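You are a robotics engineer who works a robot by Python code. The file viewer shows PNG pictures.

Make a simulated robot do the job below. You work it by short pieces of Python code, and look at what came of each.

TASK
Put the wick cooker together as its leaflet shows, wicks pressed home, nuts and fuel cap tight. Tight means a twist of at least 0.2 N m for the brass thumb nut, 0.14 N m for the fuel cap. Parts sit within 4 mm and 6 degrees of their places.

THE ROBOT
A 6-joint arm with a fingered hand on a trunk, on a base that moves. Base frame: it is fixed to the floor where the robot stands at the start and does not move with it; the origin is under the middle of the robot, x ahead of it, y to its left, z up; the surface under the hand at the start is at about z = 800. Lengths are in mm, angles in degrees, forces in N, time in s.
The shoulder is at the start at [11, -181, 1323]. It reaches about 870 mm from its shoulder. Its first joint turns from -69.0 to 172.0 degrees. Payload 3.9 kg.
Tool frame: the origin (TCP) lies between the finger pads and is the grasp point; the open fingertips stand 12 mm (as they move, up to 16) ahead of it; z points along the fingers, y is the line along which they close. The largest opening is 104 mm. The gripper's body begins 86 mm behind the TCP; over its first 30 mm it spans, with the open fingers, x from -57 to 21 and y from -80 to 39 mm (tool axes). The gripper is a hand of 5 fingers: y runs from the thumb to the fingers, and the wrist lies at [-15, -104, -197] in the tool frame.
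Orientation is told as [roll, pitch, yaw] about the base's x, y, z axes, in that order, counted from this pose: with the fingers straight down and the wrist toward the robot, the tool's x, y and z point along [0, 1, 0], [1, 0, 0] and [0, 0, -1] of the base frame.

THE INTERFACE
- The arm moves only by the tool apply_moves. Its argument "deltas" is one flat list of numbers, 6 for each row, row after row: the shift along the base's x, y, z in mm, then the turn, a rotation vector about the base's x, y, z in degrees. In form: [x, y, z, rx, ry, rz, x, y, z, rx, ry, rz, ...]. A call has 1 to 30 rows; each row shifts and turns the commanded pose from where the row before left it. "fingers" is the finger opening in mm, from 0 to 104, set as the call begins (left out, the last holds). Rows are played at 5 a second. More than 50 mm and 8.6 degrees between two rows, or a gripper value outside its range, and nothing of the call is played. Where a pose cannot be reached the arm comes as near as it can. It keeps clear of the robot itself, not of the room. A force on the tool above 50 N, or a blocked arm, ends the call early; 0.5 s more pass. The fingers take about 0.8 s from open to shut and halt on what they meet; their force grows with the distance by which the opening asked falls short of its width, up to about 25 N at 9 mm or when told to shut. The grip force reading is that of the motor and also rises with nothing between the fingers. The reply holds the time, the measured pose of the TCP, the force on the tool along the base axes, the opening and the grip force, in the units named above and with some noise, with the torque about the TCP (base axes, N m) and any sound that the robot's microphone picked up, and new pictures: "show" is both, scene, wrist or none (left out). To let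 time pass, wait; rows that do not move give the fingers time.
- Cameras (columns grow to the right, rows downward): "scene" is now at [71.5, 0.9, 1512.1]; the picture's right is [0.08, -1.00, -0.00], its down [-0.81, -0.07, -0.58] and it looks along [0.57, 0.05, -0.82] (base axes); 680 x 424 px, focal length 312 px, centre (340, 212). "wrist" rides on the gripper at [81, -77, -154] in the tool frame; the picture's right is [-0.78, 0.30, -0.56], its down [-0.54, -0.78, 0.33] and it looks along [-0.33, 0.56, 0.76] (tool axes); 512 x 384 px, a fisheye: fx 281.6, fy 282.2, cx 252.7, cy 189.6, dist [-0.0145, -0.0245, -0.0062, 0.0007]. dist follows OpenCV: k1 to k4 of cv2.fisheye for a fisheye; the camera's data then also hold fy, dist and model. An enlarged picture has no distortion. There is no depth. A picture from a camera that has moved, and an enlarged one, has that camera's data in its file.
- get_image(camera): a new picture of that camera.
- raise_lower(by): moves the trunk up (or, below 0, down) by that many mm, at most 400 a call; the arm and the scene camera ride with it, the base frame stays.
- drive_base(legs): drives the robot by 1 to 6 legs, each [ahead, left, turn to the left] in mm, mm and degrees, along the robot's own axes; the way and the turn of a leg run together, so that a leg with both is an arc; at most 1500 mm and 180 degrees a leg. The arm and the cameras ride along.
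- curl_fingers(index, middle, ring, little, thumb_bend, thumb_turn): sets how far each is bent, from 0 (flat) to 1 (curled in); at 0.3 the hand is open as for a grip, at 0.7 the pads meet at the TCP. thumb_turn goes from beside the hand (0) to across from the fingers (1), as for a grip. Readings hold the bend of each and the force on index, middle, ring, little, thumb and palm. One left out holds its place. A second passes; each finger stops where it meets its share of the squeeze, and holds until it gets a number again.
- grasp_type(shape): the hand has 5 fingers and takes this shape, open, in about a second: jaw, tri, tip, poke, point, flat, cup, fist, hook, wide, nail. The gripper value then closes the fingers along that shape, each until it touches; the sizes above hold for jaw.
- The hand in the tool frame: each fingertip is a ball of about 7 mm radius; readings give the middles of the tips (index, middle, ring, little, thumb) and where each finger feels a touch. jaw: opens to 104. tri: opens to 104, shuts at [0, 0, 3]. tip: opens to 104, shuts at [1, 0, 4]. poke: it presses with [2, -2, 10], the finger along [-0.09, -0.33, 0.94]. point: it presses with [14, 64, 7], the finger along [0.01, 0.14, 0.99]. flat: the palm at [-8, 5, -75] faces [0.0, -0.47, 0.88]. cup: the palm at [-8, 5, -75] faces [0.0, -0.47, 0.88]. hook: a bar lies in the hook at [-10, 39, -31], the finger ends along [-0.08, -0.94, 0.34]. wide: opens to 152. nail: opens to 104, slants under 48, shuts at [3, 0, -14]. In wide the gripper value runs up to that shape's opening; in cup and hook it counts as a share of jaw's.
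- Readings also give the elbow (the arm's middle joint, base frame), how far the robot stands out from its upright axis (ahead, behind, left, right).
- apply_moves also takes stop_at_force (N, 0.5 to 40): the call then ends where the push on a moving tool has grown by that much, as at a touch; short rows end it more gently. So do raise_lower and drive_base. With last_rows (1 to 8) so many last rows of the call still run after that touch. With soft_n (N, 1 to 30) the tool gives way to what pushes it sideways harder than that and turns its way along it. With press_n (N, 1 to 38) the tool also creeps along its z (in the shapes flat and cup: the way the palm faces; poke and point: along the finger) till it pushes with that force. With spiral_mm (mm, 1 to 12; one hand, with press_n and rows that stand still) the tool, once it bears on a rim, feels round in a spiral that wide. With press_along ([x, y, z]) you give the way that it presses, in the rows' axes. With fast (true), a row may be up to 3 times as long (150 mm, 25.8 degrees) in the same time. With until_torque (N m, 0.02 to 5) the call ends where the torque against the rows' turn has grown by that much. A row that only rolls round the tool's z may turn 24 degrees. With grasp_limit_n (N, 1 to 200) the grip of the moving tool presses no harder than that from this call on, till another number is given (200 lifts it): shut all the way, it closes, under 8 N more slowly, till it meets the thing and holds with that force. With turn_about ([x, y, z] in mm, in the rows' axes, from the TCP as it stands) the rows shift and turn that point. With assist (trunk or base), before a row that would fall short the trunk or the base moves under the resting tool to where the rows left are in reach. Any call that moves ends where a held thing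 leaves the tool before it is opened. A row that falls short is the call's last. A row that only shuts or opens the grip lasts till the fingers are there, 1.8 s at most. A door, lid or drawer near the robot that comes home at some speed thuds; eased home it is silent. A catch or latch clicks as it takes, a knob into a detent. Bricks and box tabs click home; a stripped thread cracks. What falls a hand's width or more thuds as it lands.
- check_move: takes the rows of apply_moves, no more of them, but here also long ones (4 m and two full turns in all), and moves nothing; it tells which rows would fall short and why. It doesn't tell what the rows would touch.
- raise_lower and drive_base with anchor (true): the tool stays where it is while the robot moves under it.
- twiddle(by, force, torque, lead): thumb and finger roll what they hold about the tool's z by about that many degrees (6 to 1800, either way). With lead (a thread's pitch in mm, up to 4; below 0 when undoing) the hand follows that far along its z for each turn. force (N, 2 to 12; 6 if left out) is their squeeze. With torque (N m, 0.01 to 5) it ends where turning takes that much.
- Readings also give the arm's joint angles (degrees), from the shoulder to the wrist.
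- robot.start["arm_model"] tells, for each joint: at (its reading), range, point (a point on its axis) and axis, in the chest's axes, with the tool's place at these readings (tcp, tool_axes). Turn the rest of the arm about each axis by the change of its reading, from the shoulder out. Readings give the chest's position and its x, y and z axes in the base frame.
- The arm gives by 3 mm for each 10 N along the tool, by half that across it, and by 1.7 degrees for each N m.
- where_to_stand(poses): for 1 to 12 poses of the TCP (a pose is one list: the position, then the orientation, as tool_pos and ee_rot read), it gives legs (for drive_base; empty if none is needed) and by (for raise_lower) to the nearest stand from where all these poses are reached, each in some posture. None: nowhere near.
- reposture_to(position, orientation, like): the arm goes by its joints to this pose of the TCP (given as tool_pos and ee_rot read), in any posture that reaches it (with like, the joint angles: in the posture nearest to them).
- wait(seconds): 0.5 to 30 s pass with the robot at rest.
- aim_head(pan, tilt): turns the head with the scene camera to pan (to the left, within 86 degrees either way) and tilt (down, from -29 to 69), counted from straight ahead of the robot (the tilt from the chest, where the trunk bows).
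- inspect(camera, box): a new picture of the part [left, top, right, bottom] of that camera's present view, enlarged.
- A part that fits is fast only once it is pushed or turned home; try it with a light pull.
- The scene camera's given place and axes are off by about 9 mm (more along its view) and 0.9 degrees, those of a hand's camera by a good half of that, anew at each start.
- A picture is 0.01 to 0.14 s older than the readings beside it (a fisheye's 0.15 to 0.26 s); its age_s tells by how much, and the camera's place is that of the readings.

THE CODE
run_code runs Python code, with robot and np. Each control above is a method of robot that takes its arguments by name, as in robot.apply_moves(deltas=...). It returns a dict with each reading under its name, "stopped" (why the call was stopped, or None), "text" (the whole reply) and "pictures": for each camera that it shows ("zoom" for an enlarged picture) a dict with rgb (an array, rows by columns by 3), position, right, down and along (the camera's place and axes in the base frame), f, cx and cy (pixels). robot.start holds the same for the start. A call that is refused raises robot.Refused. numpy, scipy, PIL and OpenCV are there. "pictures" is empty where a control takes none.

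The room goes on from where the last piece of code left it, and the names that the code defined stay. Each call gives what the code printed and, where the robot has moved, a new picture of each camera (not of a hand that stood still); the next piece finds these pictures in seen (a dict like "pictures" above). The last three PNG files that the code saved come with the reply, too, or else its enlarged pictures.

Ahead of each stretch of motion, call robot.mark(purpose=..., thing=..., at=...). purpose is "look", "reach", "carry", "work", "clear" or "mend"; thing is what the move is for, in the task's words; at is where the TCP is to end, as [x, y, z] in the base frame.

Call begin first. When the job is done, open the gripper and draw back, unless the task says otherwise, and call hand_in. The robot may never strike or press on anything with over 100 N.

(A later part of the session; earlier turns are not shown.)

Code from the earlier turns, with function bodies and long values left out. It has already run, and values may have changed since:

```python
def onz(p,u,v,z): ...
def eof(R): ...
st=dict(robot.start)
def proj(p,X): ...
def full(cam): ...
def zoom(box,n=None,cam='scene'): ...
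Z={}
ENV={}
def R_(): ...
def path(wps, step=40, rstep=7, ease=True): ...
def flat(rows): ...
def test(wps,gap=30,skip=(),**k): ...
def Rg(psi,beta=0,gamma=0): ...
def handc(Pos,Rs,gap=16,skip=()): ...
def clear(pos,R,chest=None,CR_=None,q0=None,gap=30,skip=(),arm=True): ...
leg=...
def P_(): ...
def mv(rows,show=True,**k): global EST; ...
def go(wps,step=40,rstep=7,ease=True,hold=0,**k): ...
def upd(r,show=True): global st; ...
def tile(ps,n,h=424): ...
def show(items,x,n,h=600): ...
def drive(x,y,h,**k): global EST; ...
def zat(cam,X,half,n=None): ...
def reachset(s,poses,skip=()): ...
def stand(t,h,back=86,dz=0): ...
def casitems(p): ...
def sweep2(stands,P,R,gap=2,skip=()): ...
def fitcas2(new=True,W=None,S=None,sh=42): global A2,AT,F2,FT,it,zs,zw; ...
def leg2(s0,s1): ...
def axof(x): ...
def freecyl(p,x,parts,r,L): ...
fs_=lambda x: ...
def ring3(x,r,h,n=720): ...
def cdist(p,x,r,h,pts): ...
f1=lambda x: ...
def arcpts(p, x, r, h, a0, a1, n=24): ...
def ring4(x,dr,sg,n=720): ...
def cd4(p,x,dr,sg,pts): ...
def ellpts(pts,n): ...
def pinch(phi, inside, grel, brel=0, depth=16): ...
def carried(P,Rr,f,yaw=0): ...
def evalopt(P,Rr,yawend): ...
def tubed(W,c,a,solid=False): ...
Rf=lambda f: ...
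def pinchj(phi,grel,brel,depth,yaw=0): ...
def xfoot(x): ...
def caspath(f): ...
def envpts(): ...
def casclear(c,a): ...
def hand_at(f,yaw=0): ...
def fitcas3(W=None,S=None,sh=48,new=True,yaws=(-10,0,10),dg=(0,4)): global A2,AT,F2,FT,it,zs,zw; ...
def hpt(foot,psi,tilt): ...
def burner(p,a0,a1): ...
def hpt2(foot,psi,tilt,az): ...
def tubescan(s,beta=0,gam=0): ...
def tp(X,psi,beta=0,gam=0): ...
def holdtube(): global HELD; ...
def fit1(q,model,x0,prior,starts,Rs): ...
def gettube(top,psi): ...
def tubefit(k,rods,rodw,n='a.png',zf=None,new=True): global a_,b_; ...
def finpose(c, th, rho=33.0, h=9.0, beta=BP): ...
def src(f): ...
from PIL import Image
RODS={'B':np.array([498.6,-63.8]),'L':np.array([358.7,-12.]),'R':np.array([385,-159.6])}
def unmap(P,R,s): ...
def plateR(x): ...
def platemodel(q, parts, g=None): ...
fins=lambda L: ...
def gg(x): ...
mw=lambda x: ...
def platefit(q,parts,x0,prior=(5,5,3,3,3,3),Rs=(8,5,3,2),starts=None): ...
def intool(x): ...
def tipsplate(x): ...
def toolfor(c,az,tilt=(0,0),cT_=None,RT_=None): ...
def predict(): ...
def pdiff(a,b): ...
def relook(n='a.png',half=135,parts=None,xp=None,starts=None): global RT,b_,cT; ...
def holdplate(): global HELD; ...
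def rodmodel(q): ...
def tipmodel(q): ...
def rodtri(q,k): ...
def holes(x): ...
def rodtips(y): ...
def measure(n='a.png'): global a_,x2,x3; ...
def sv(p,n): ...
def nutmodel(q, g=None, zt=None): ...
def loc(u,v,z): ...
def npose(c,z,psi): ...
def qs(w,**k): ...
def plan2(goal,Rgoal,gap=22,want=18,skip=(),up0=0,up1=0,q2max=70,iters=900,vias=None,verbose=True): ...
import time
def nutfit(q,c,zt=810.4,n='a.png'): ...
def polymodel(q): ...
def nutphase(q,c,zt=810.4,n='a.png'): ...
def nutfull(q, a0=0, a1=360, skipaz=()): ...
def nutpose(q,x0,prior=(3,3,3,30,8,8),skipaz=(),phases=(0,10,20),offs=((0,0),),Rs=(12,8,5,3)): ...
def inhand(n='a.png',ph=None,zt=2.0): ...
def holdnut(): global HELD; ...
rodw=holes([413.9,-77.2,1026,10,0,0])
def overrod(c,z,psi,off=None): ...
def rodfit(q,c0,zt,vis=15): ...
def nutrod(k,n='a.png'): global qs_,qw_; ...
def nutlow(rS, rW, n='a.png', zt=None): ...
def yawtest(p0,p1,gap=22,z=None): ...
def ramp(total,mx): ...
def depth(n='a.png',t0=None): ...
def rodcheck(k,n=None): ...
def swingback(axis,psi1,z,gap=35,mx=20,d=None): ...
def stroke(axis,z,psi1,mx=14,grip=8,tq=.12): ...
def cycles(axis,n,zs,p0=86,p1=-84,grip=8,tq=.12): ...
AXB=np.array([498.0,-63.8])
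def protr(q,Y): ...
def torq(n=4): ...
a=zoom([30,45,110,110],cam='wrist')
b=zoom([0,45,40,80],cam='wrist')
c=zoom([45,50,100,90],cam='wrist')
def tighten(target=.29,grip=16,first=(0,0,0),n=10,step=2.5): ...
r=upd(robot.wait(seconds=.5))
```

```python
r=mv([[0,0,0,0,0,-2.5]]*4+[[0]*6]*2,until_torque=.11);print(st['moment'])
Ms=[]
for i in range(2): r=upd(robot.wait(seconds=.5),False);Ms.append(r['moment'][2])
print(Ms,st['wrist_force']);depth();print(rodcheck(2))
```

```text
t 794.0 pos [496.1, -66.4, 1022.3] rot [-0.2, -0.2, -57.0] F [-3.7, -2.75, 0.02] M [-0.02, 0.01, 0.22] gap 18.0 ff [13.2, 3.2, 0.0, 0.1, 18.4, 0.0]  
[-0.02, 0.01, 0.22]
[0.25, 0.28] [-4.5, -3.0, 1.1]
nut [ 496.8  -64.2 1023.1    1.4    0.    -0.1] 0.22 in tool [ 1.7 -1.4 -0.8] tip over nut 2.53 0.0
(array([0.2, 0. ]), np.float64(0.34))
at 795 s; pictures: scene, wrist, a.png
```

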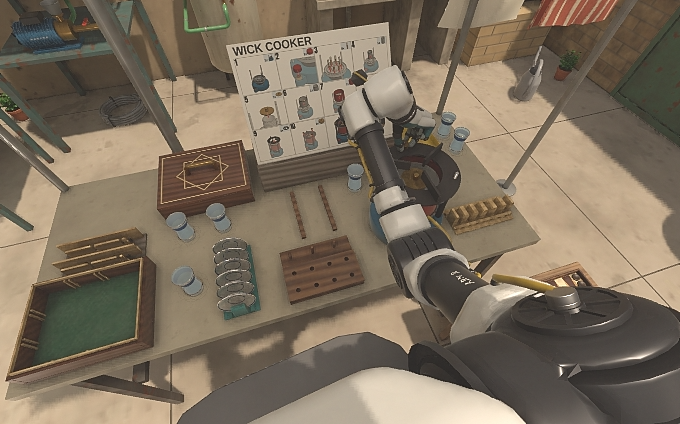

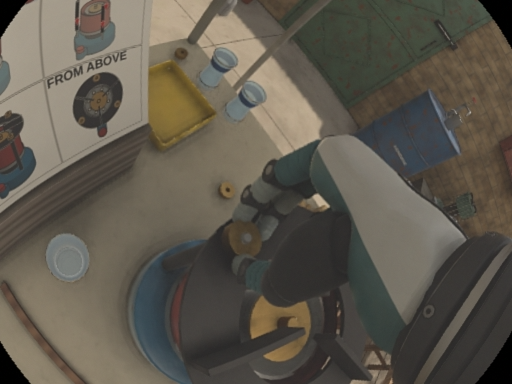

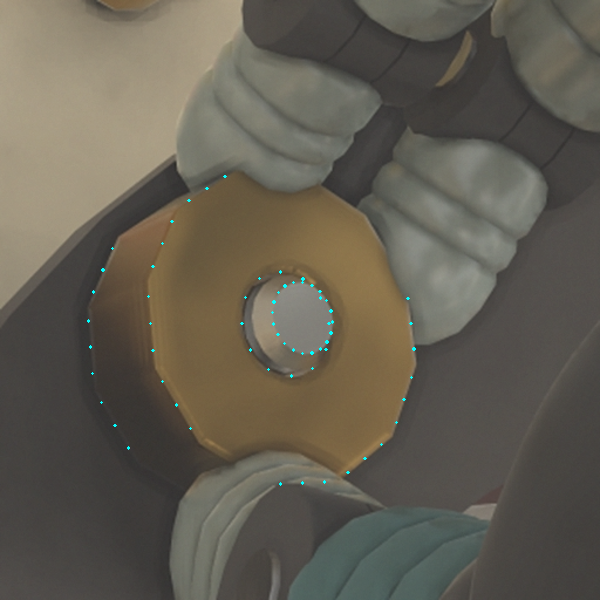

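```python
tighten(target=.31,grip=22,first=(.6,.4,0),n=6)
Ms=[st['moment'][2]]
r=upd(robot.wait(seconds=.5),False);Ms.append(r['moment'][2])
print(Ms,st['wrist_force']);depth();print(rodcheck(2))
```

```text
grip [-0.02, -0.01, 0.33] [-4.3, -2.4, 0.4] [17.7, 5.1, 0.0, 0.0, 23.7, 0.1] [[9.0, 15.2, 4.4], [-9.9, 12.8, 3.0], [-4.1, -17.1, 2.6]]
-59.4 M 0.34 F [-6.1, -3.4, -0.5] [18.4  5.6 25.4] [[9.0, 15.2, 4.4], [-11.0, 12.9, 4.3], [-4.1, -17.1, 2.6]]  
-61.2 M 0.31 F [-6.6, -2.5, 0.2] [18.3  5.8 25. ] [[9.0, 15.2, 4.4], [-9.6, 13.3, 2.4], [-4.1, -17.1, 2.6]]  
[0.31, 0.31] [-7.3, -2.1, -0.7]
nut [ 496.7  -63.9 1022.7   27.2    0.1    0.4] 0.33 in tool [ 1.4 -1.7 -0.3] tip over nut 2.58 0.3
(array([ 0.1, -0.1]), np.float64(0.35))
at 797 s; pictures: scene, wrist, a.png
```

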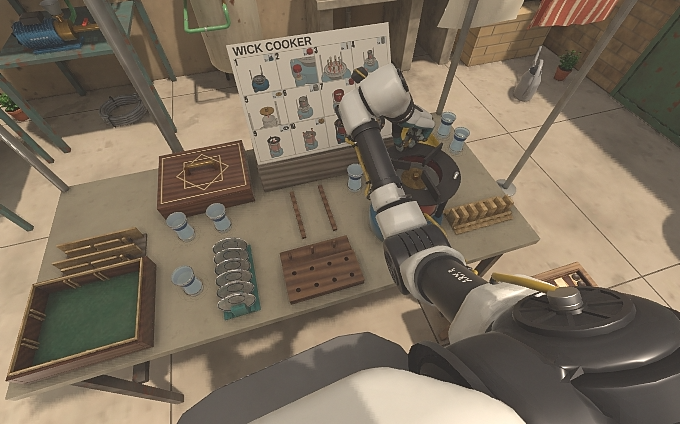

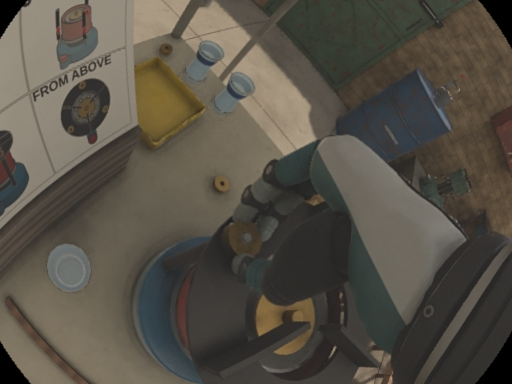

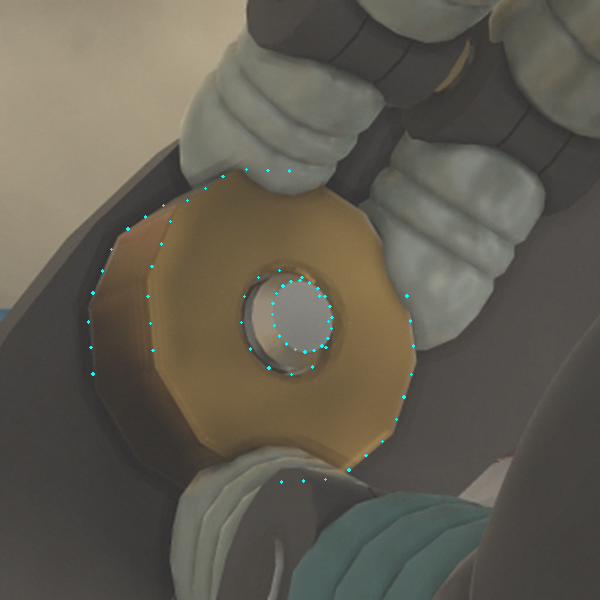

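```python
q3=zat('wrist',[840,-286,808],14);n3=nutfit(q3,[840,-286],n='b.png')
q2=zat('wrist',[549,-225,808],16);n2=nutfit(q2,[549,-225],n='c.png')
q=zat('wrist',[780,-270,840],85);Z['w14_nut3']=q
def outline(k):
    c,r,top=ENV[k]
    if isinstance(r,tuple):
        t=np.radians(r[2]);U=np.array([[np.cos(t),np.sin(t)],[-np.sin(t),np.cos(t)]]);B=[np.r_[c+np.array([a*r[0],b*r[1]])@U,top] for a,b in((-1,-1),(-1,1),(1,1),(1,-1),(-1,-1))]
        return np.concatenate([np.linspace(B[i],B[i+1],16) for i in range(4)])
    t=np.linspace(0,2*np.pi,24);return np.c_[c[0]+r*np.cos(t),c[1]+r*np.sin(t),0*t+top]
show([(q,lambda _:(proj(q,np.concatenate([outline(k) for k in('tray','glass4','glass5')])),0))],0,'a.png',900)
```

```text
wrist [ 835.2 -287.8] 0.5
wrist [ 546.  -227.8] 0.32
at 797 s; pictures: b.png, c.png, a.png
```

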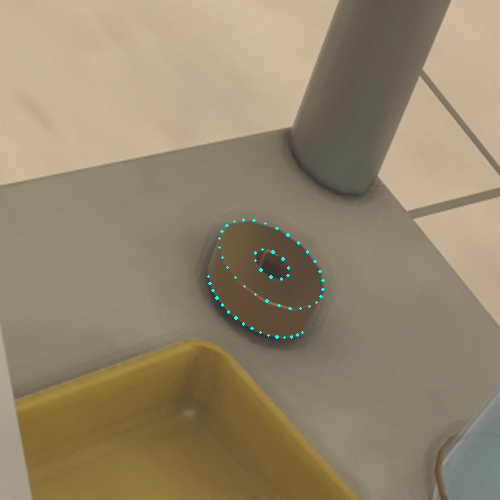

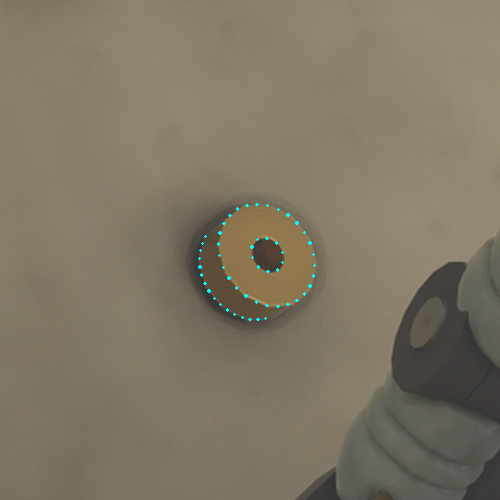

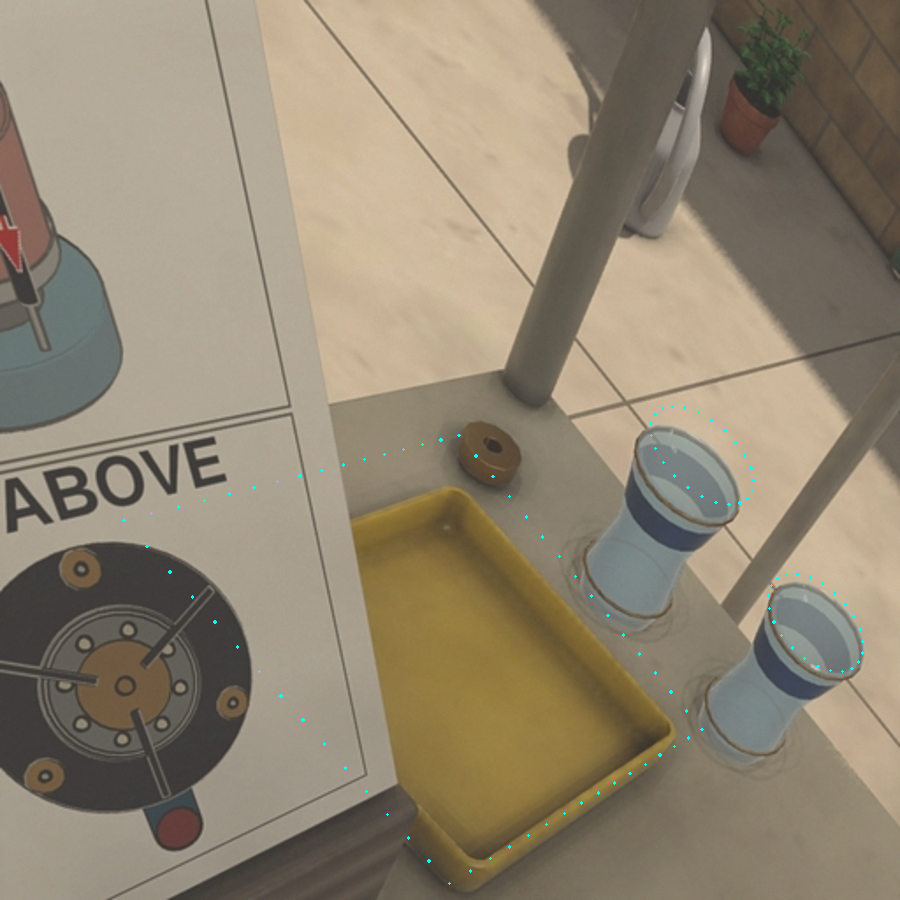

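```python
s=q['rgb'].shape[0]/900
def W(u,v,z): return np.round(onz(q,u*s,v*s,z),1)
print('nut',W(493,445,810.4),'pole base L,R,front',W(503,375,800.3),W(552,398,800.3),W(523,403,800.3))
print('pole upper',[W(u,v,z) for u,v in((620,130),) for z in(900,950,1000)])
for z in(815,820,825): print(z,'tray corners',W(457,488,z),W(674,732,z),W(468,880,z))
print('glass5 foot',W(628,590,805),'top',W(687,476,882),'glass4 foot',W(745,725,805),'top',W(815,631,882))
print('table back edge',W(335,404,800.3),W(503,370,800.3),'right edge',W(570,416,800.3),W(899,820,800.3))
p=full('scene');Image.fromarray(p['rgb']).resize((1360,848),Image.BICUBIC).save('a.png')
for n,u,v,z in(('leg foot',443,312,0),('leg foot2',452,280,0),('side table corner',468,293,450),('side table corner',468,293,500)): print(n,onz(p,u,v,z).round())
print(st['stands out'])
for psi in(0,20,40):
    for pit in(0,-20):
        print(psi,pit,robot.where_to_stand(poses=[[836,-287,813,0,pit,psi]])['text'][:200])
```

```text
nut [ 835.2 -288.   810.4] pole base L,R,front [ 881.9 -328.   800.3] [ 868.1 -348.5  800.3] [ 865.8 -329.2  800.3]
pole upper [array([ 915.5, -376.6,  900. ]), array([ 846.3, -301.6,  950. ]), array([ 777.1, -226.5, 1000. ])]
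815 tray corners [ 811.5 -252.2  815. ] [ 676.8 -281.8  815. ] [ 646.3 -151.5  815. ]
820 tray corners [ 807.6 -248.1  820. ] [ 674.7 -277.3  820. ] [ 644.7 -148.9  820. ]
825 tray corners [ 803.7 -244.1  825. ] [ 672.7 -272.9  825. ] [ 643.1 -146.2  825. ]
glass5 foot [ 755.7 -315.8  805. ] top [ 754.8 -308.2  882. ] glass4 foot [ 673.  -333.6  805. ] top [ 673.6 -324.9  882. ]
table back edge [ 868.6 -232.2  800.3] [ 884.8 -329.9  800.3] right edge [ 857.3 -352.5  800.3] [ 596.4 -399.5  800.3]
leg foot [ 359. -408.    0.]
leg foot2 [ 517. -510.    0.]
side table corner [ 292. -353.  450.]
side table corner [ 276. -329.  500.]
[561.0, 308.0, 284.0, 473.0]
0 0 legs: [[150.0, -300.0, 0.0]]
by: -300.0
0 -20 legs: [[150.0, -225.0, 0.0]]
by: -300.0
20 0 legs: [[150.0, -300.0, 0.0], [0.0, 0.0, 15.0]]
by: -300.0
20 -20 legs: [[150.0, -300.0, 0.0]]
by: -300.0
40 0 legs: [[150.0, -300.0, 0.0], [0.0, 0.0, 15.0]]
by: -300.0
40 -20 legs: [[150.0, -300.0, 0.0]]
by: -300.0
at 797 s; pictures: scene, wrist, a.png
```

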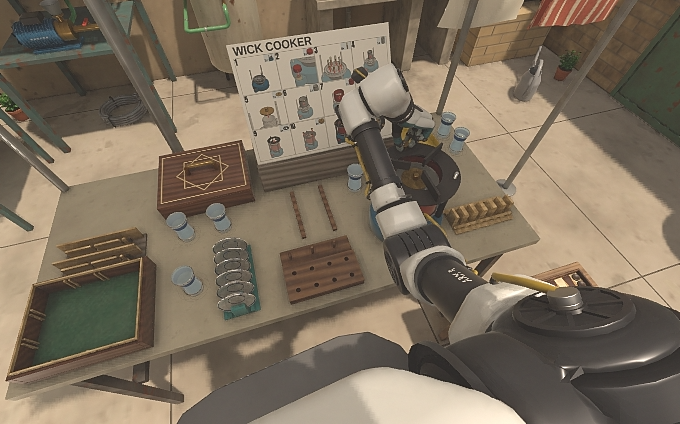

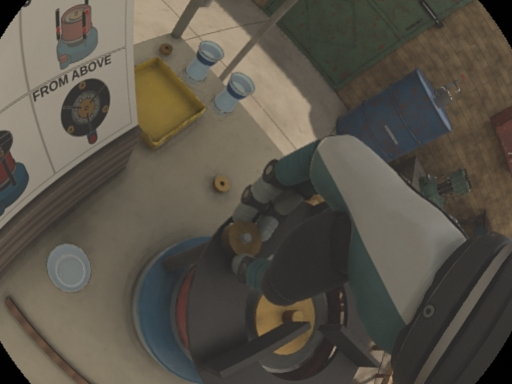

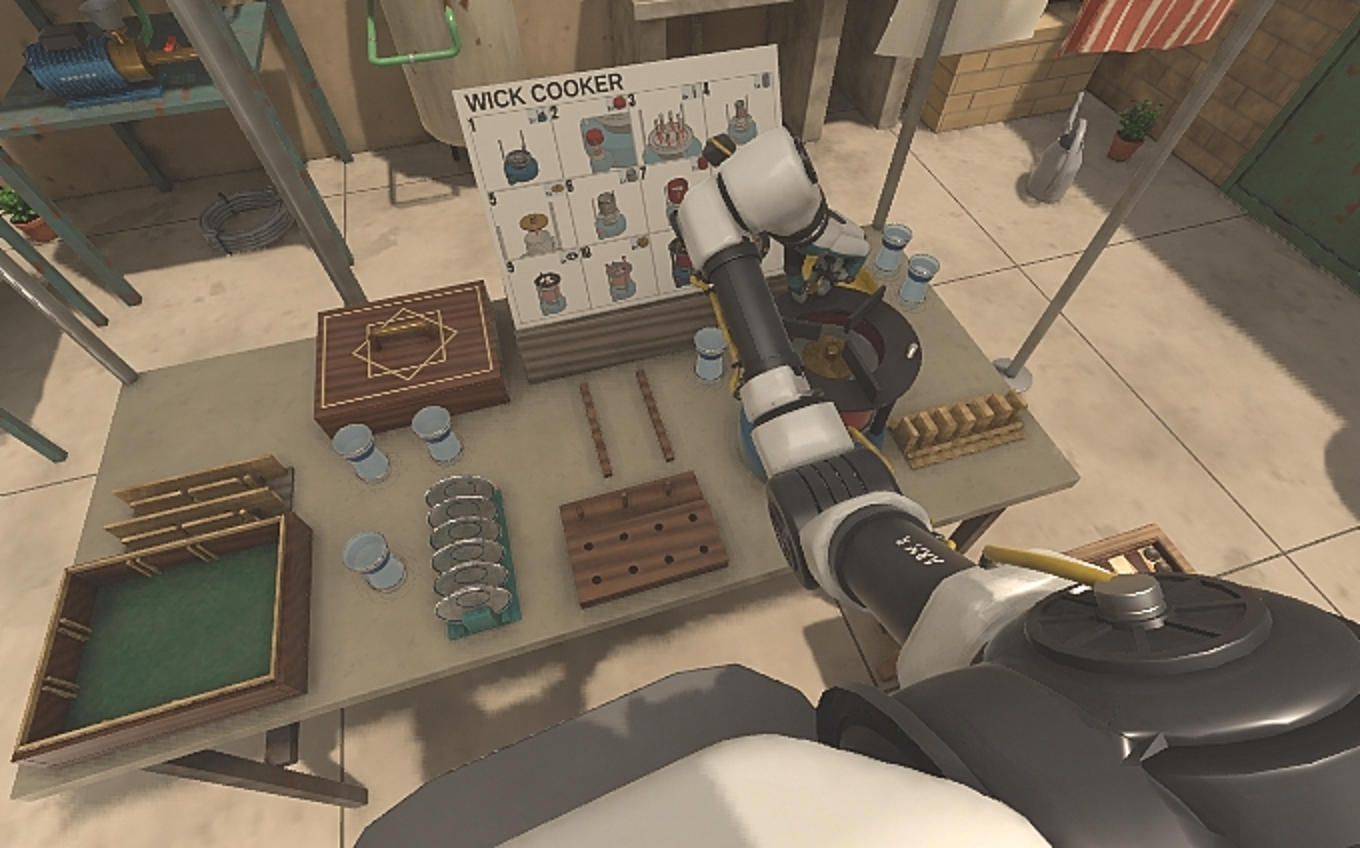

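```python
ENV['tray']=(np.array([726.5,-198.5]),(70,68,12.5),822);ENV['glass5']=(np.array([755.,-313.]),24,883);ENV['glass4']=(np.array([673.5,-330.]),24,883);ENV['pole2']=(np.array([876.,-339.]),14,2000)
n2=np.array([547.5,-226.3]);n3=np.array([836.,-287.5]);ENV['nut2']=(n2,13.5,811);ENV['nutB']=(AXB.copy(),13.5,1023)
print('pole check',proj(q,[[876,-339,800],[876,-339,900],[876,-339,1000]])/s)
for nm,c in(('nut2',n2),('nut3',n3)):
    print(nm,[(p,)+clear(np.r_[c,812],Rg(p),gap=35,arm=False,skip=('nut2',))[0][0] for p in range(-60,91,15)])
psis=np.arange(-110,131,10.)
def yawrange(s,c,z=1023):
    m,Q=reachset(s,[(np.r_[c,z],Rg(p)) for p in psis],skip=('plate',));ok=m>3;best=(0,0,0);i=0
    while i<len(psis):
        if not ok[i]: i+=1;continue
        j=i
        while j+1<len(psis) and ok[j+1] and np.abs(Q[j+1]-Q[j]).max()<19: j+=1
        if psis[j]-psis[i]>best[0]: best=(int(psis[j]-psis[i]),int(psis[i]),int(psis[j]))
        i=j+1
    return best
t0=time.time();res=[]
for t in (20,70,120,170,220,270):
  for h in (-5,10,25,40):
    for back in (40,90,140,190):
      for dz in (30,-30):
        s_=stand(t,h,back,dz)
        if s_[1]<-30: continue
        mm,_=reachset(s_,[(np.r_[n2,813],Rg(p)) for p in range(-40,91,10)]);i=mm.argmax()
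        res.append((t,h,back,dz,yawrange(s_,RODS['L']),yawrange(s_,RODS['R']),(int(mm[i]),-40+10*int(i))))
print(time.time()-t0)
for key,nm in((lambda r:-r[4][0],'L'),(lambda r:-r[5][0],'R')):
    print(nm,'best');[print('  ',r) for r in sorted(res,key=key)[:6]]
    print(nm,'with nut2');[print('  ',r) for r in sorted([r for r in res if r[6][0]>5],key=key)[:6]]
```

```text
pole check [[527.8 385.4]
 [603.3 197.7]
 [709.7 -66.9]]
nut2 [(-60, -54, 'plate', 'wrist'), (-45, -54, 'plate', 'wrist'), (-30, -38, 'plate', 'wrist'), (-15, -38, 'plate', 'cam'), (0, -42, 'plate', 'cam'), (15, -32, 'plate', 'cam'), (30, -10, 'plate', 'cam'), (45, 18, 'plate', 'cam'), (60, 47, 'plate', 'cam'), (75, 63, 'plate', 'hand6'), (90, 56, 'plate', 'hand6')]
nut3 [(-60, 2, 'pole2', 'hand6'), (-45, -3, 'pole2', 'hand16'), (-30, -1, 'pole2', 'hand16'), (-15, 3, 'pole2', 'hand20'), (0, -4, 'pole2', 'hand27'), (15, -11, 'pole2', 'hand27'), (30, -7, 'pole2', 'hand59'), (45, -7, 'pole2', 'hand61'), (60, -11, 'pole2', 'hand62'), (75, -19, 'pole2', 'hand63'), (90, -24, 'pole2', 'wrist')]
29.960880041122437
L best
   (270, -5, 190, -30, (190, -100, 90), (120, -80, 40), (-181, -20))
   (270, -5, 190, 30, (180, -100, 80), (120, -80, 40), (-206, -20))
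   (270, 10, 190, 30, (180, -90, 90), (160, -100, 60), (-172, -40))
   (220, 10, 190, 30, (170, -80, 90), (190, -110, 80), (-153, -10))
   (20, 40, 190, 30, (160, -30, 130), (10, -40, -30), (-7, 30))
   (70, 25, 190, 30, (160, -60, 100), (150, -50, 100), (-71, -10))
L with nut2
   (20, 25, 140, 30, (70, 30, 100), (150, -40, 110), (9, 30))
   (20, 25, 140, -30, (70, 20, 90), (30, 80, 110), (23, 40))
   (70, 25, 140, -30, (50, 50, 100), (20, 90, 110), (10, 40))
   (120, 25, 90, 30, (50, 70, 120), (10, 120, 130), (9, 30))
   (20, 40, 140, 30, (40, 90, 130), (0, 0, 0), (20, 40))
   (20, 40, 190, -30, (40, 80, 120), (0, 0, 0), (18, 40))
R best
   (120, -5, 190, -30, (20, 50, 70), (190, -100, 90), (-125, -20))
   (170, -5, 140, 30, (40, 30, 70), (190, -110, 80), (-128, -30))
   (170, 10, 190, 30, (160, -80, 80), (190, -100, 90), (-133, -10))
   (220, -5, 140, 30, (60, 10, 70), (190, -110, 80), (-149, -20))
   (220, 10, 190, 30, (170, -80, 90), (190, -110, 80), (-153, -10))
   (270, -5, 90, 30, (90, -20, 70), (190, -110, 80), (-135, -20))
R with nut2
   (20, 25, 140, 30, (70, 30, 100), (150, -40, 110), (9, 30))
   (70, 10, 90, -30, (0, 0, 0), (130, -40, 90), (14, 40))
   (20, 10, 90, 30, (0, 0, 0), (80, 10, 90), (9, 30))
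   (20, 10, 90, -30, (0, 0, 0), (50, 30, 80), (18, 40))
   (70, 10, 40, 30, (0, 0, 0), (50, 50, 100), (21, 40))
   (70, 10, 40, -30, (0, 0, 0), (40, 60, 100), (27, 50))
at 797 s; pictures: none, as the robot has not moved
```

```python
t0=time.time();res=[]
for t in (-20,10,40,70,100,130):
  for h in (5,12,19,26,33):
    for back in (50,75,100,125,150):
      for dz in (30,-10,-50):
        s_=stand(t,h,back,dz)
        if s_[1]<-35: continue
        mm,_=reachset(s_,[(np.r_[n2,812],Rg(p)) for p in (46,52,60)]);i=mm.argmax()
        if mm[i]<2: continue
        res.append((t,h,back,dz,yawrange(s_,RODS['R']),(int(mm[i]),(46,52,60)[i])))
print(time.time()-t0,len(res));[print('  ',r) for r in sorted(res,key=lambda r:-r[4][0])[:10]]
best=[]
for psi in range(-80,11,10):
    row=[]
    for b in(0,-5,-9):
        Rr=Rg(psi,b);c=clear(np.r_[n3,812.5]-Rr@[0,0,0],Rr,gap=34,arm=False)[0];row.append(c[0][:2])
    print(psi,row)
```

```text
27.294718742370605 219
   (10, 19, 125, -10, (140, -40, 100), (13, 46))
   (40, 12, 100, -10, (120, -30, 90), (4, 46))
   (10, 19, 150, -50, (90, 0, 90), (10, 46))
   (10, 12, 100, -10, (80, 0, 80), (15, 46))
   (10, 19, 100, 30, (70, 40, 110), (13, 46))
   (40, 5, 50, 30, (70, 10, 80), (5, 46))
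   (40, 5, 75, -10, (70, 0, 70), (6, 46))
   (40, 12, 75, 30, (70, 30, 100), (3, 46))
   (70, 12, 100, -50, (70, 20, 90), (11, 46))
   (10, 19, 125, -50, (60, 40, 100), (26, 46))
-80 [(5, 'glass5'), (4, 'pole2'), (3, 'pole2')]
-70 [(3, 'pole2'), (2, 'pole2'), (1, 'pole2')]
-60 [(2, 'pole2'), (2, 'pole2'), (1, 'pole2')]
-50 [(-1, 'pole2'), (-2, 'pole2'), (-2, 'pole2')]
-40 [(-3, 'pole2'), (-2, 'pole2'), (-1, 'pole2')]
-30 [(-1, 'pole2'), (1, 'pole2'), (3, 'pole2')]
-20 [(5, 'pole2'), (7, 'pole2'), (9, 'pole2')]
-10 [(2, 'pole2'), (4, 'pole2'), (5, 'pole2')]
0 [(-4, 'pole2'), (-2, 'pole2'), (1, 'pole2')]
10 [(-10, 'pole2'), (-4, 'pole2'), (1, 'pole2')]
at 797 s; pictures: none, as the robot has not moved
```

```python
SA=stand(10,19,125,-10);print(np.round(SA,1),leg(*SA[:3]))
m,Q=reachset(SA,[(np.r_[RODS['R'],1023],Rg(p)) for p in psis],skip=('plate',))
for p,mm,q_ in zip(psis,m,Q): print(p,round(mm),q_.round())
P1,R1=unmap([540,-232,1068],Rg(46),SA);print(P1,eof(R1))
w=[(P_()+[0,0,26],None),(P1,R1)]
print(test(w,gap=35,skip=('nutB','rodB','plate','tubeB'),rstep=8))
print(sweep2([(*SA[:3],30)],P1,R1,gap=35))
m,Q=reachset(SA,[(np.r_[540+7*f,-232+6*f,1028-216*f],Rg(46)) for f in np.linspace(0,1,6)]);print(m.round(),Q.round())
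print(handc(np.array([np.r_[540+7*f,-232+6*f,1028-216*f] for f in np.linspace(0,1,6)]),np.array([Rg(46)]*6),35,('nut2',)))
```

```text
[-124.9  -11.9   19.   -10. ] [-70.3, -205.2, 3.8]
-110.0 -167 [  37.   -3.    0.   84.  -46. -115.  101.]
-100.0 -139 [  34.   -4.    0.   88.  -48. -115.   91.]
-90.0 -112 [  31.   -4.    0.   92.  -49. -115.   82.]
-80.0 -86 [  28.   -4.    0.   96.  -49. -115.   73.]
-70.0 -63 [  26.   -5.    0.  101.  -48. -115.   65.]
-60.0 -2 [  23.   -4.    0.  105.  -45. -114.   56.]
-50.0 2 [  21.   -4.    0.  110.  -41. -110.   48.]
-40.0 4 [  19.   -2.    0.  114.  -35. -108.   41.]
-30.0 5 [  17.    0.    0.  118.  -28. -107.   34.]
-20.0 6 [  15.    4.    0.  121.  -19. -106.   29.]
-10.0 7 [  14.    9.    0.  124.   -9. -105.   25.]
0.0 6 [  12.   15.    0.  126.    3. -103.   22.]
10.0 4 [   9.   22.    0.  128.   15. -100.   20.]
20.0 4 [  7.  30.   0. 128.  27. -94.  18.]
30.0 4 [  6.  38.   0. 128.  38. -89.  13.]
40.0 6 [  6.  44.   0. 126.  48. -84.   6.]
50.0 8 [  7.  47.   0. 124.  58. -81.  -3.]
60.0 11 [  9.  49.   0. 121.  66. -82. -14.]
70.0 15 [ 12.  48.   0. 117.  73. -85. -25.]
80.0 19 [ 16.  46.   0. 113.  78. -91. -35.]
90.0 14 [ 20.  44.   0. 108.  81. -98. -45.]
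100.0 6 [  24.   40.    0.  104.   82. -106.  -54.]
110.0 -2 [  28.   37.    0.  100.   82. -114.  -62.]
120.0 -86 [  32.   34.    0.   96.   81. -115.  -71.]
130.0 -127 [  35.   31.    0.   92.   80. -115.  -79.]
[ 530.8  -58.8 1068. ] [ 0.   0.  42.2]
15 rows; every row is in reach ; clear [(38, 'casing', 'hand34'), (38, 'fin0', 'hand37'), (47, 'fin2', 'hand12'), (55, 'fin2', 'hand10')] q [ 38.  35.   0.  79.  51. -87. -30.]
(True, 38)
[(33, 'nutB', 94, 303), (36, 'nutB', 96, 306), (42, 'nutB', 100, 310), (45, 'plate', 105, 314), (42, 'fin2', 111, 318), (38, 'fin2', 118, 321), (39, 'fin2', 126, 325), (43, 'fin2', 134, 328), (49, 'fin2', 140, 332), (58, 'fin2', 146, 335), (68, 'fin2', 152, 338), (76, 'fin2', 159, 341), (83, 'fin2', 166, 344), (91, 'fin2', 175, 347)]
[25. 30. 35. 37. 28. 14.] [[ 36.  37.   0.  81.  53. -87. -29.]
 [ 34.  35.   0.  77.  52. -82. -32.]
 [ 33.  33.   0.  72.  51. -77. -36.]
 [ 33.  30.   0.  65.  50. -72. -41.]
 [ 34.  28.   0.  56.  49. -67. -47.]
 [ 39.  26.   0.  42.  50. -60. -56.]]
[82.7 80.1 70.4 36.3 20.2 19.2]
at 797 s; pictures: scene, wrist
```

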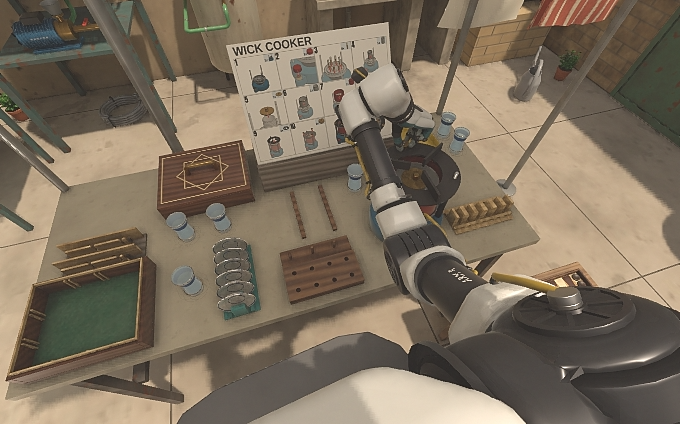

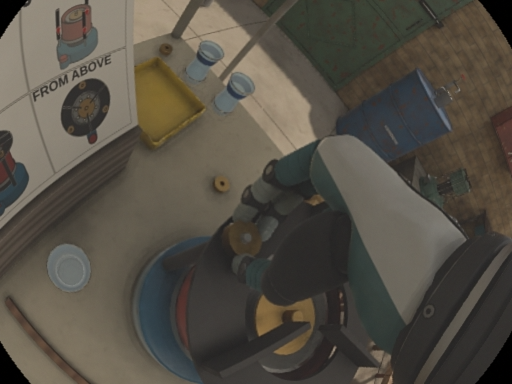

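```python
robot.mark(purpose='clear',thing='brass thumb nut',at=[float(v) for v in P1])
rows,_=path(w,step=30,rstep=8)
r=mv(np.r_[np.zeros((1,6)),rows],fingers=35,grasp_limit_n=8)
if not r['stopped']:
    robot.mark(purpose='reach',thing='brass thumb nut',at=[*map(float,n2),812.])
    drive(*SA[:3])
    r=upd(robot.raise_lower(by=-40));EST=np.array(r['tool_pos']);print(st['chest position'],st['chest axes'])
```

```text
t 802.6 pos [532.8, -56.0, 1070.0] rot [0.3, 0.0, 41.6] F [0.0, -0.2, 0.0] M [0.02, 0.01, -0.01] gap 35.0 ff [0.1, 0.0, 0.0, 0.0, 0.1, 0.1]  
t 805.4 pos [541.3, -229.5, 1069.5] rot [0.5, -0.1, 45.5] F [0.0, 0.1, -1.1] M [0.01, 0.0, -0.02] gap 35.0 ff [0.1, 0.1, 0.0, 0.0, 0.0, 0.0]  
base [-130.0, -15.8, 18.9]
t 806.5 pos [540.6, -228.7, 1031.4] rot [0.4, -0.1, 45.5] F [0.8, -0.5, 1.0] M [-0.05, -0.02, -0.01] gap 35.0 ff [0.0, 0.0, 0.1, 0.0, 0.1, 0.0]  
[-153.1, -27.9, 1311.9] [[0.9457, 0.325, -0.0069], [-0.325, 0.9457, 0.0034], [0.0077, -0.001, 1.0]]
at 807 s; pictures: scene, wrist
```

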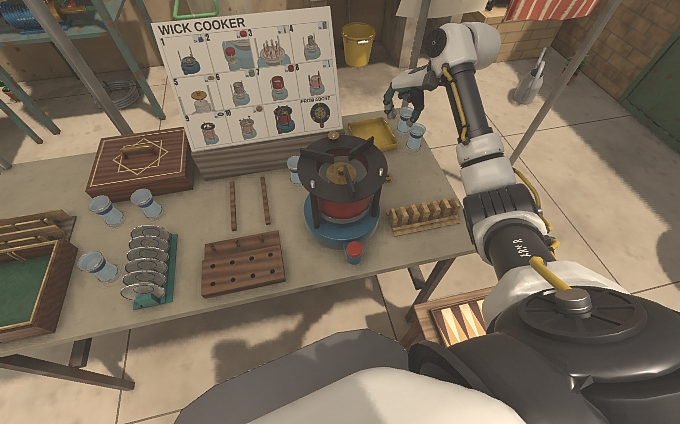

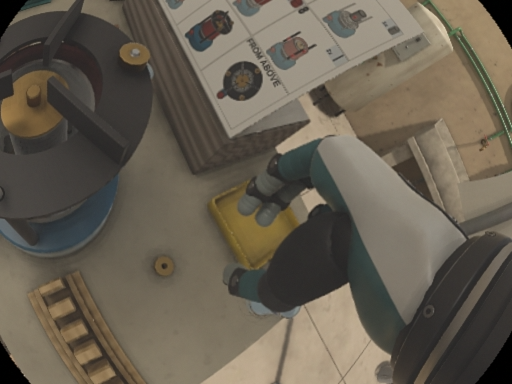

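```python
a=zat('wrist',[*AXB,1016],24);b=zat('scene',[*AXB+[2,0],1014],8);c=zat('scene',[820,-300,850],30);Z['s15_nut3']=c
tile([a,b],'b.png',500);tile([c],'c.png',700)
q=zat('wrist',[*n2,808],20);x,e,m=nutpose(q,[*n2,812.5,0,0,0],prior=(5,5,.05,30,.1,.1),offs=((0,0),(3,0),(-3,0),(0,3),(0,-3)),Rs=(16,10,6,3));print(x.round(1),e);show([(q,m)],x,'a.png',500)
```

```text
[ 547.7 -226.   812.5    7.1    0.     0. ] 0.04939527749374822
at 807 s; pictures: b.png, c.png, a.png
```

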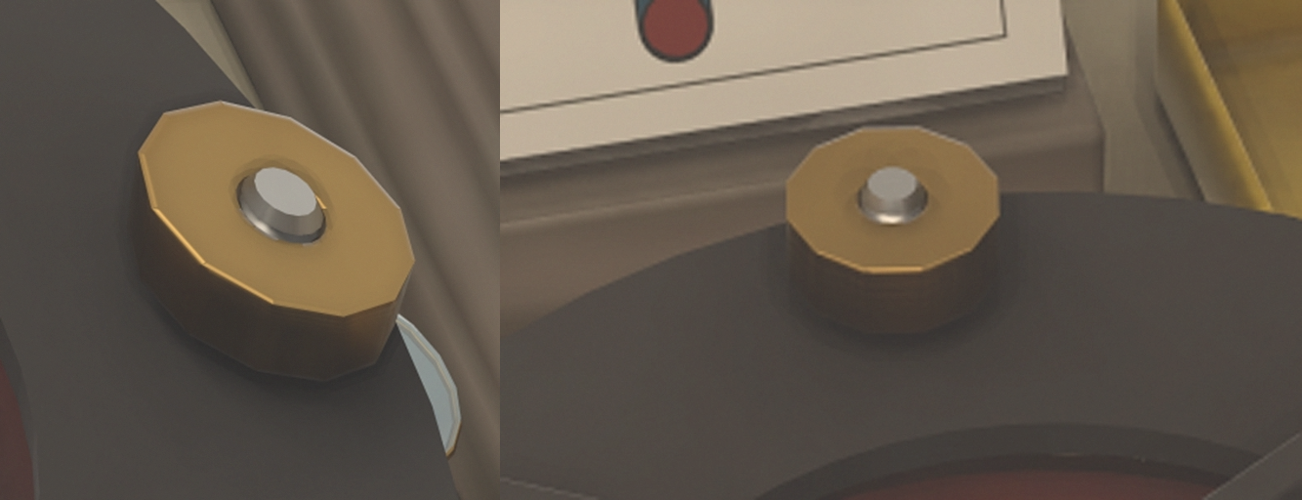

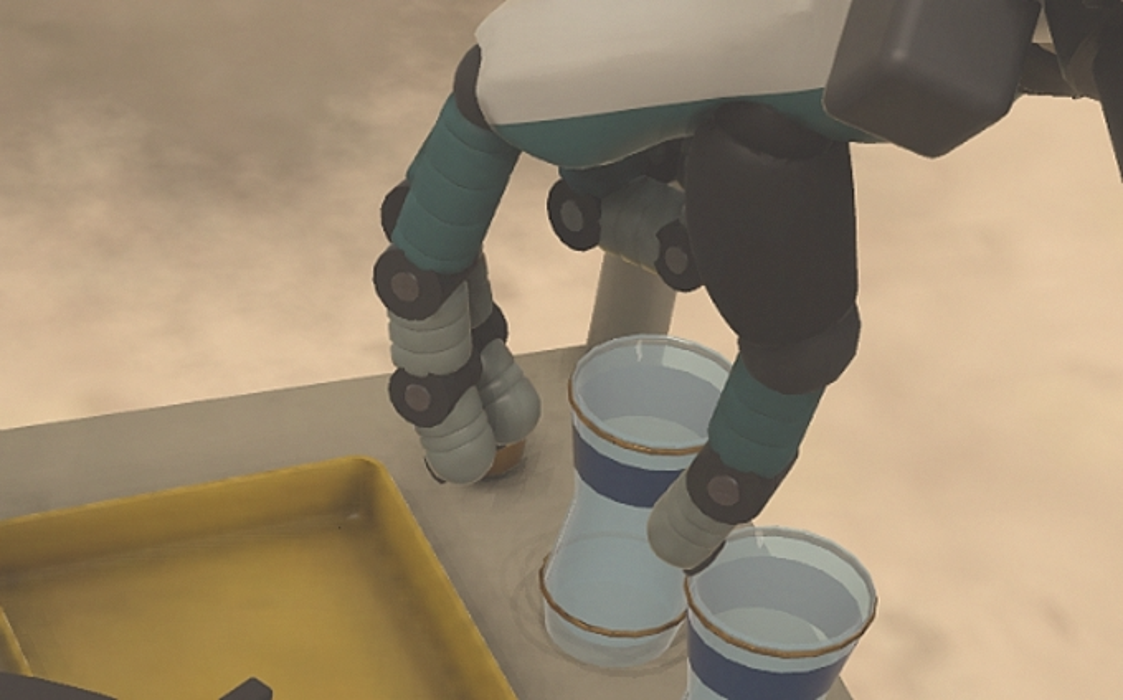

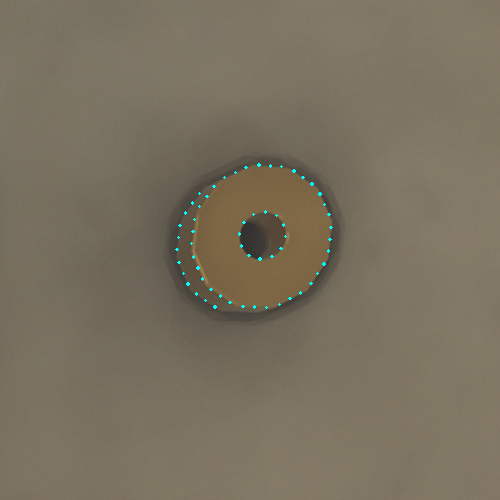

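```python
g=overrod([547.7,-226],824,47,off=[.3,1.2]);w=[(g[0]+[-1,-1,60],g[1]),g]
ok,c=test(w,gap=35,step=34,skip=('nut2',))
def nutsee(c,n='a.png',zt=812.3,half=32):
    psi=eof(R_())[2];q=zat('wrist',[*c[:2],zt-4],half)
    x,e,m=nutpose(q,[*c[:2],zt,0,0,0],prior=(5,5,.7,30,.1,.1),skipaz=[(psi+180,40)],phases=(0,10,20),offs=((0,0),(2.5,0),(-2.5,0),(0,2.5),(0,-2.5)),Rs=(18,12,8,5,3));show([(q,m)],x,n,500)
    t=R_().T@(x[:3]-P_());print('nut',x.round(1),round(e,2),'in tool',t.round(1));return x,t
if ok and c>8:
    go(w,step=34,hold=3);x,t=nutsee([547.7,-226])
```

```text
8 rows; every row is in reach ; clear [(22, 'plate', 'cam'), (51, 'tubeR', 'cam'), (55, 'casing', 'cam'), (55, 'rodR', 'cam')] q [ 39.  26.   0.  44.  50. -62. -55.]
t 809.6 pos [548.7, -228.0, 823.2] rot [0.3, 0.2, 47.0] F [-0.06, 0.09, -0.04] M [-0.03, -0.01, 0.01] gap 35.0 ff [0.0, 0.1, 0.0, 0.0, 0.0, 0.0]  
nut [ 546.7 -226.6  812.9    7.3    0.     0. ] 0.33 in tool [ 1.5 -0.1 10.7]
at 810 s; pictures: scene, wrist, a.png
```

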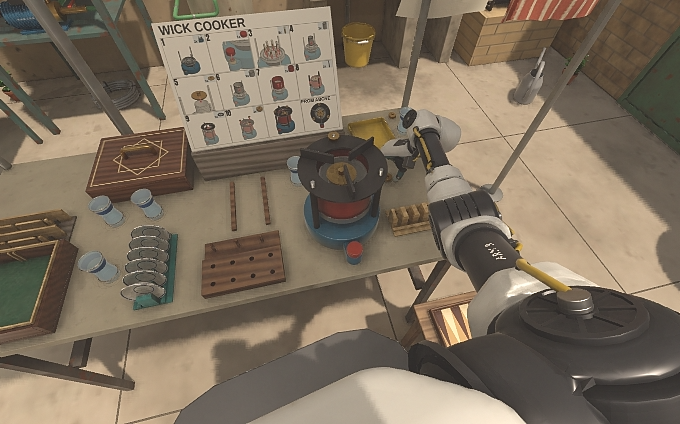

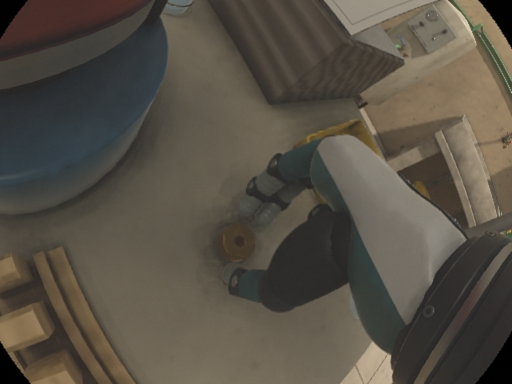

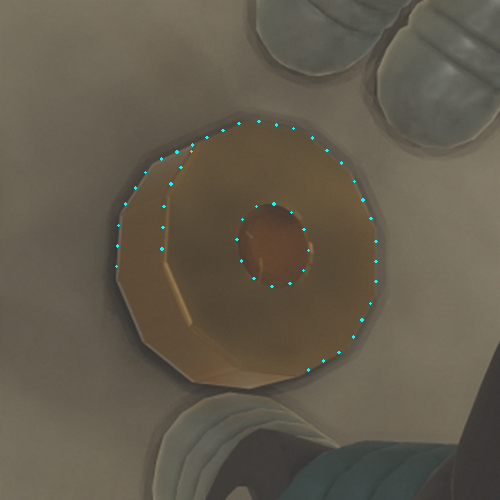

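```python
d=R_()@[1.0,-1.0,0]
r=mv([[d[0]*.6,d[1]*.6,-3.5,0,0,0],[d[0]*.4,d[1]*.4,-3,0,0,0]]+[[0,0,-1.2,0,0,0]]*7,stop_at_force=2.5)
print(r.get('touch'))
if r['stopped'] and st['tool_pos'][2]<815:
    r=mv([[0,0,.2,0,0,0]]+[[0]*6]*4,fingers=0,grasp_limit_n=8);print(np.round(st['fingertips'],1).tolist())
    if 16<st['finger_gap']<23 and min(np.array(st['finger forces'])[[0,1,4]])>1.5:
        robot.mark(purpose='carry',thing='brass thumb nut',at=[*map(float,RODS['R']),1027.])
        ENV.pop('nut2');r=mv([[0,0,3,0,0,0],[0,0,6,0,0,0],[0,0,6,0,0,0]]+[[0]*6]*2);xh,q=inhand(zt=.5)
```

```text
t 811.8 pos [548.3, -227.0, 812.2] rot [0.2, 0.1, 47.0] F [0.3, -0.3, 1.1] M [0.01, -0.04, -0.03] gap 35.3 ff [0.4, 0.7, 0.0, 0.0, 0.0, 0.0] STOP stopped in row 8: the force on the tool changed by as much as was aske 
[None, [-12.3, 23.7, 12.2], None, None, None]
t 813.6 pos [547.9, -227.2, 812.7] rot [0.2, 0.2, 47.0] F [0.15, 0.14, 0.06] M [-0.02, -0.02, 0.01] gap 19.2 ff [4.0, 4.0, 0.1, 0.0, 7.3, 0.1]  
[[9.1, 15.1, 4.1], [-8.5, 16.2, 3.8], [-23.9, -5.9, -63.6], [-35.6, -6.9, -68.5], [-0.5, -18.3, 3.3]]
t 814.8 pos [546.7, -226.5, 827.6] rot [0.2, 0.1, 47.1] F [0.06, -0.16, -0.18] M [0.01, 0.0, -0.02] gap 19.2 ff [4.0, 3.9, 0.2, 0.0, 7.2, 0.1]  
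nut [ 548.1 -226.9  828.7   38.1   -0.1    2.2] 0.34 in tool [-0.4  0.3 -1.2] axis [-1.4  1.5]
at 815 s; pictures: scene, wrist, a.png
```

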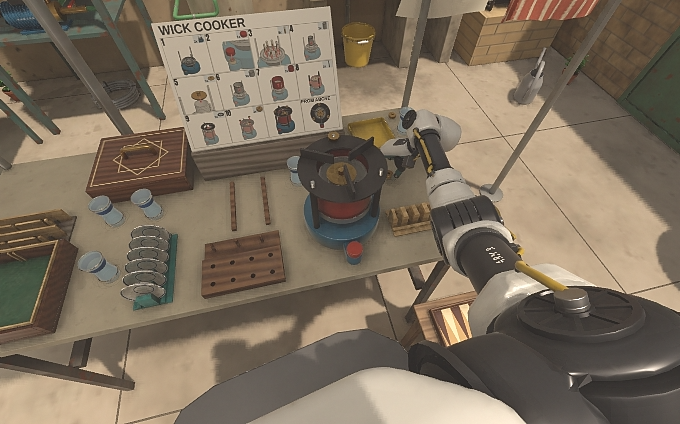

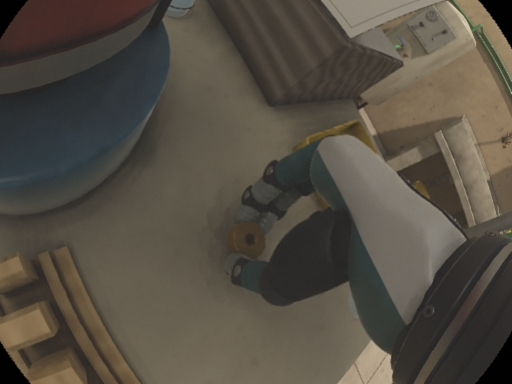

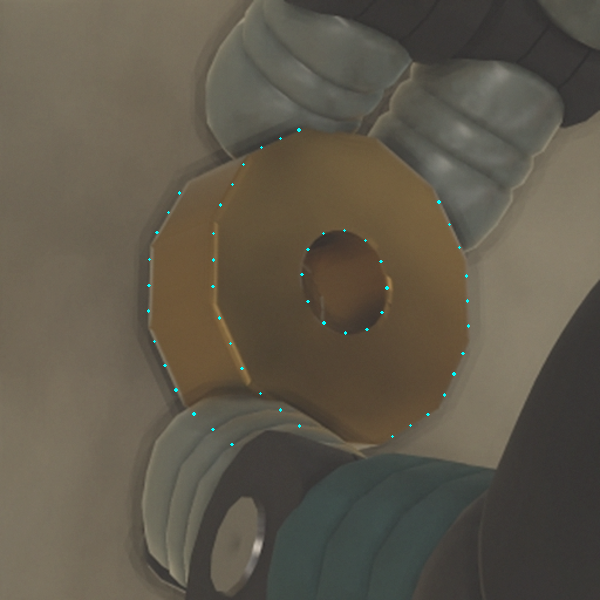

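```python
holdnut();NW=np.array([0,.8,-.3])
g=overrod(RODS['R'],1062,94)
w=[([540,-230,900],Rg(54)),([505,-228,1010],Rg(70)),([440,-200,1066],Rg(85)),g]
ok,c=test(w,gap=20,step=32,rstep=7)
print(robot.check_move(deltas=flat(np.r_[path(w,step=60,rstep=14)[0],[[0,0,-38,0,0,0]],[[0,0,0,0,0,-14]]*10]))['text'][:400])
if ok and c>14:
    go(w,step=32,hold=3);rodw[2,:2]=RODS['R'];off=nutrod(2)
```

```text
12 rows; every row is in reach ; clear [(24, 'rodR', 'hand65'), (26, 'plate', 'cam'), (33, 'fin2', 'hand3'), (36, 'fin2', 'hand11')] q [  27.   44.    0.  108.   84. -105.  -44.]
every row is in reach
fingertips at the last pose, as now bent (base frame): [[401.0, -166.0, 1020.0], [390.0, -178.0, 1020.0], [363.0, -175.0, 1089.0], [354.0, -182.0, 1094.0], [372.0, -148.0, 1021.0]]
t 818.7 pos [384.3, -160.2, 1061.4] rot [-0.4, -0.3, 93.8] F [-0.06, 0.11, -0.58] M [-0.03, -0.02, 0.03] gap 18.9 ff [3.0, 4.5, 0.0, 0.1, 7.3, 0.0]  
scene nut [ 388.6 -159.4 1059.5   25.6   -0.3   -2. ] 0.22 rod [ 385.8 -158.6 1023.5] 0.4 off [ 2.8 -0.8 36. ]
wrist nut [ 385.6 -158.3 1062.    24.7   -0.    -1.5] 0.49 rod [ 384.1 -159.3 1026. ] 0.33 off [ 1.6  1.  36. ]
offset [ 0.5 -0.2 38.3] res [ 0.  0.  0. -0.] tcp [ 384.6 -160.3 1061.7]
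at 819 s; pictures: scene, wrist, a.png
```

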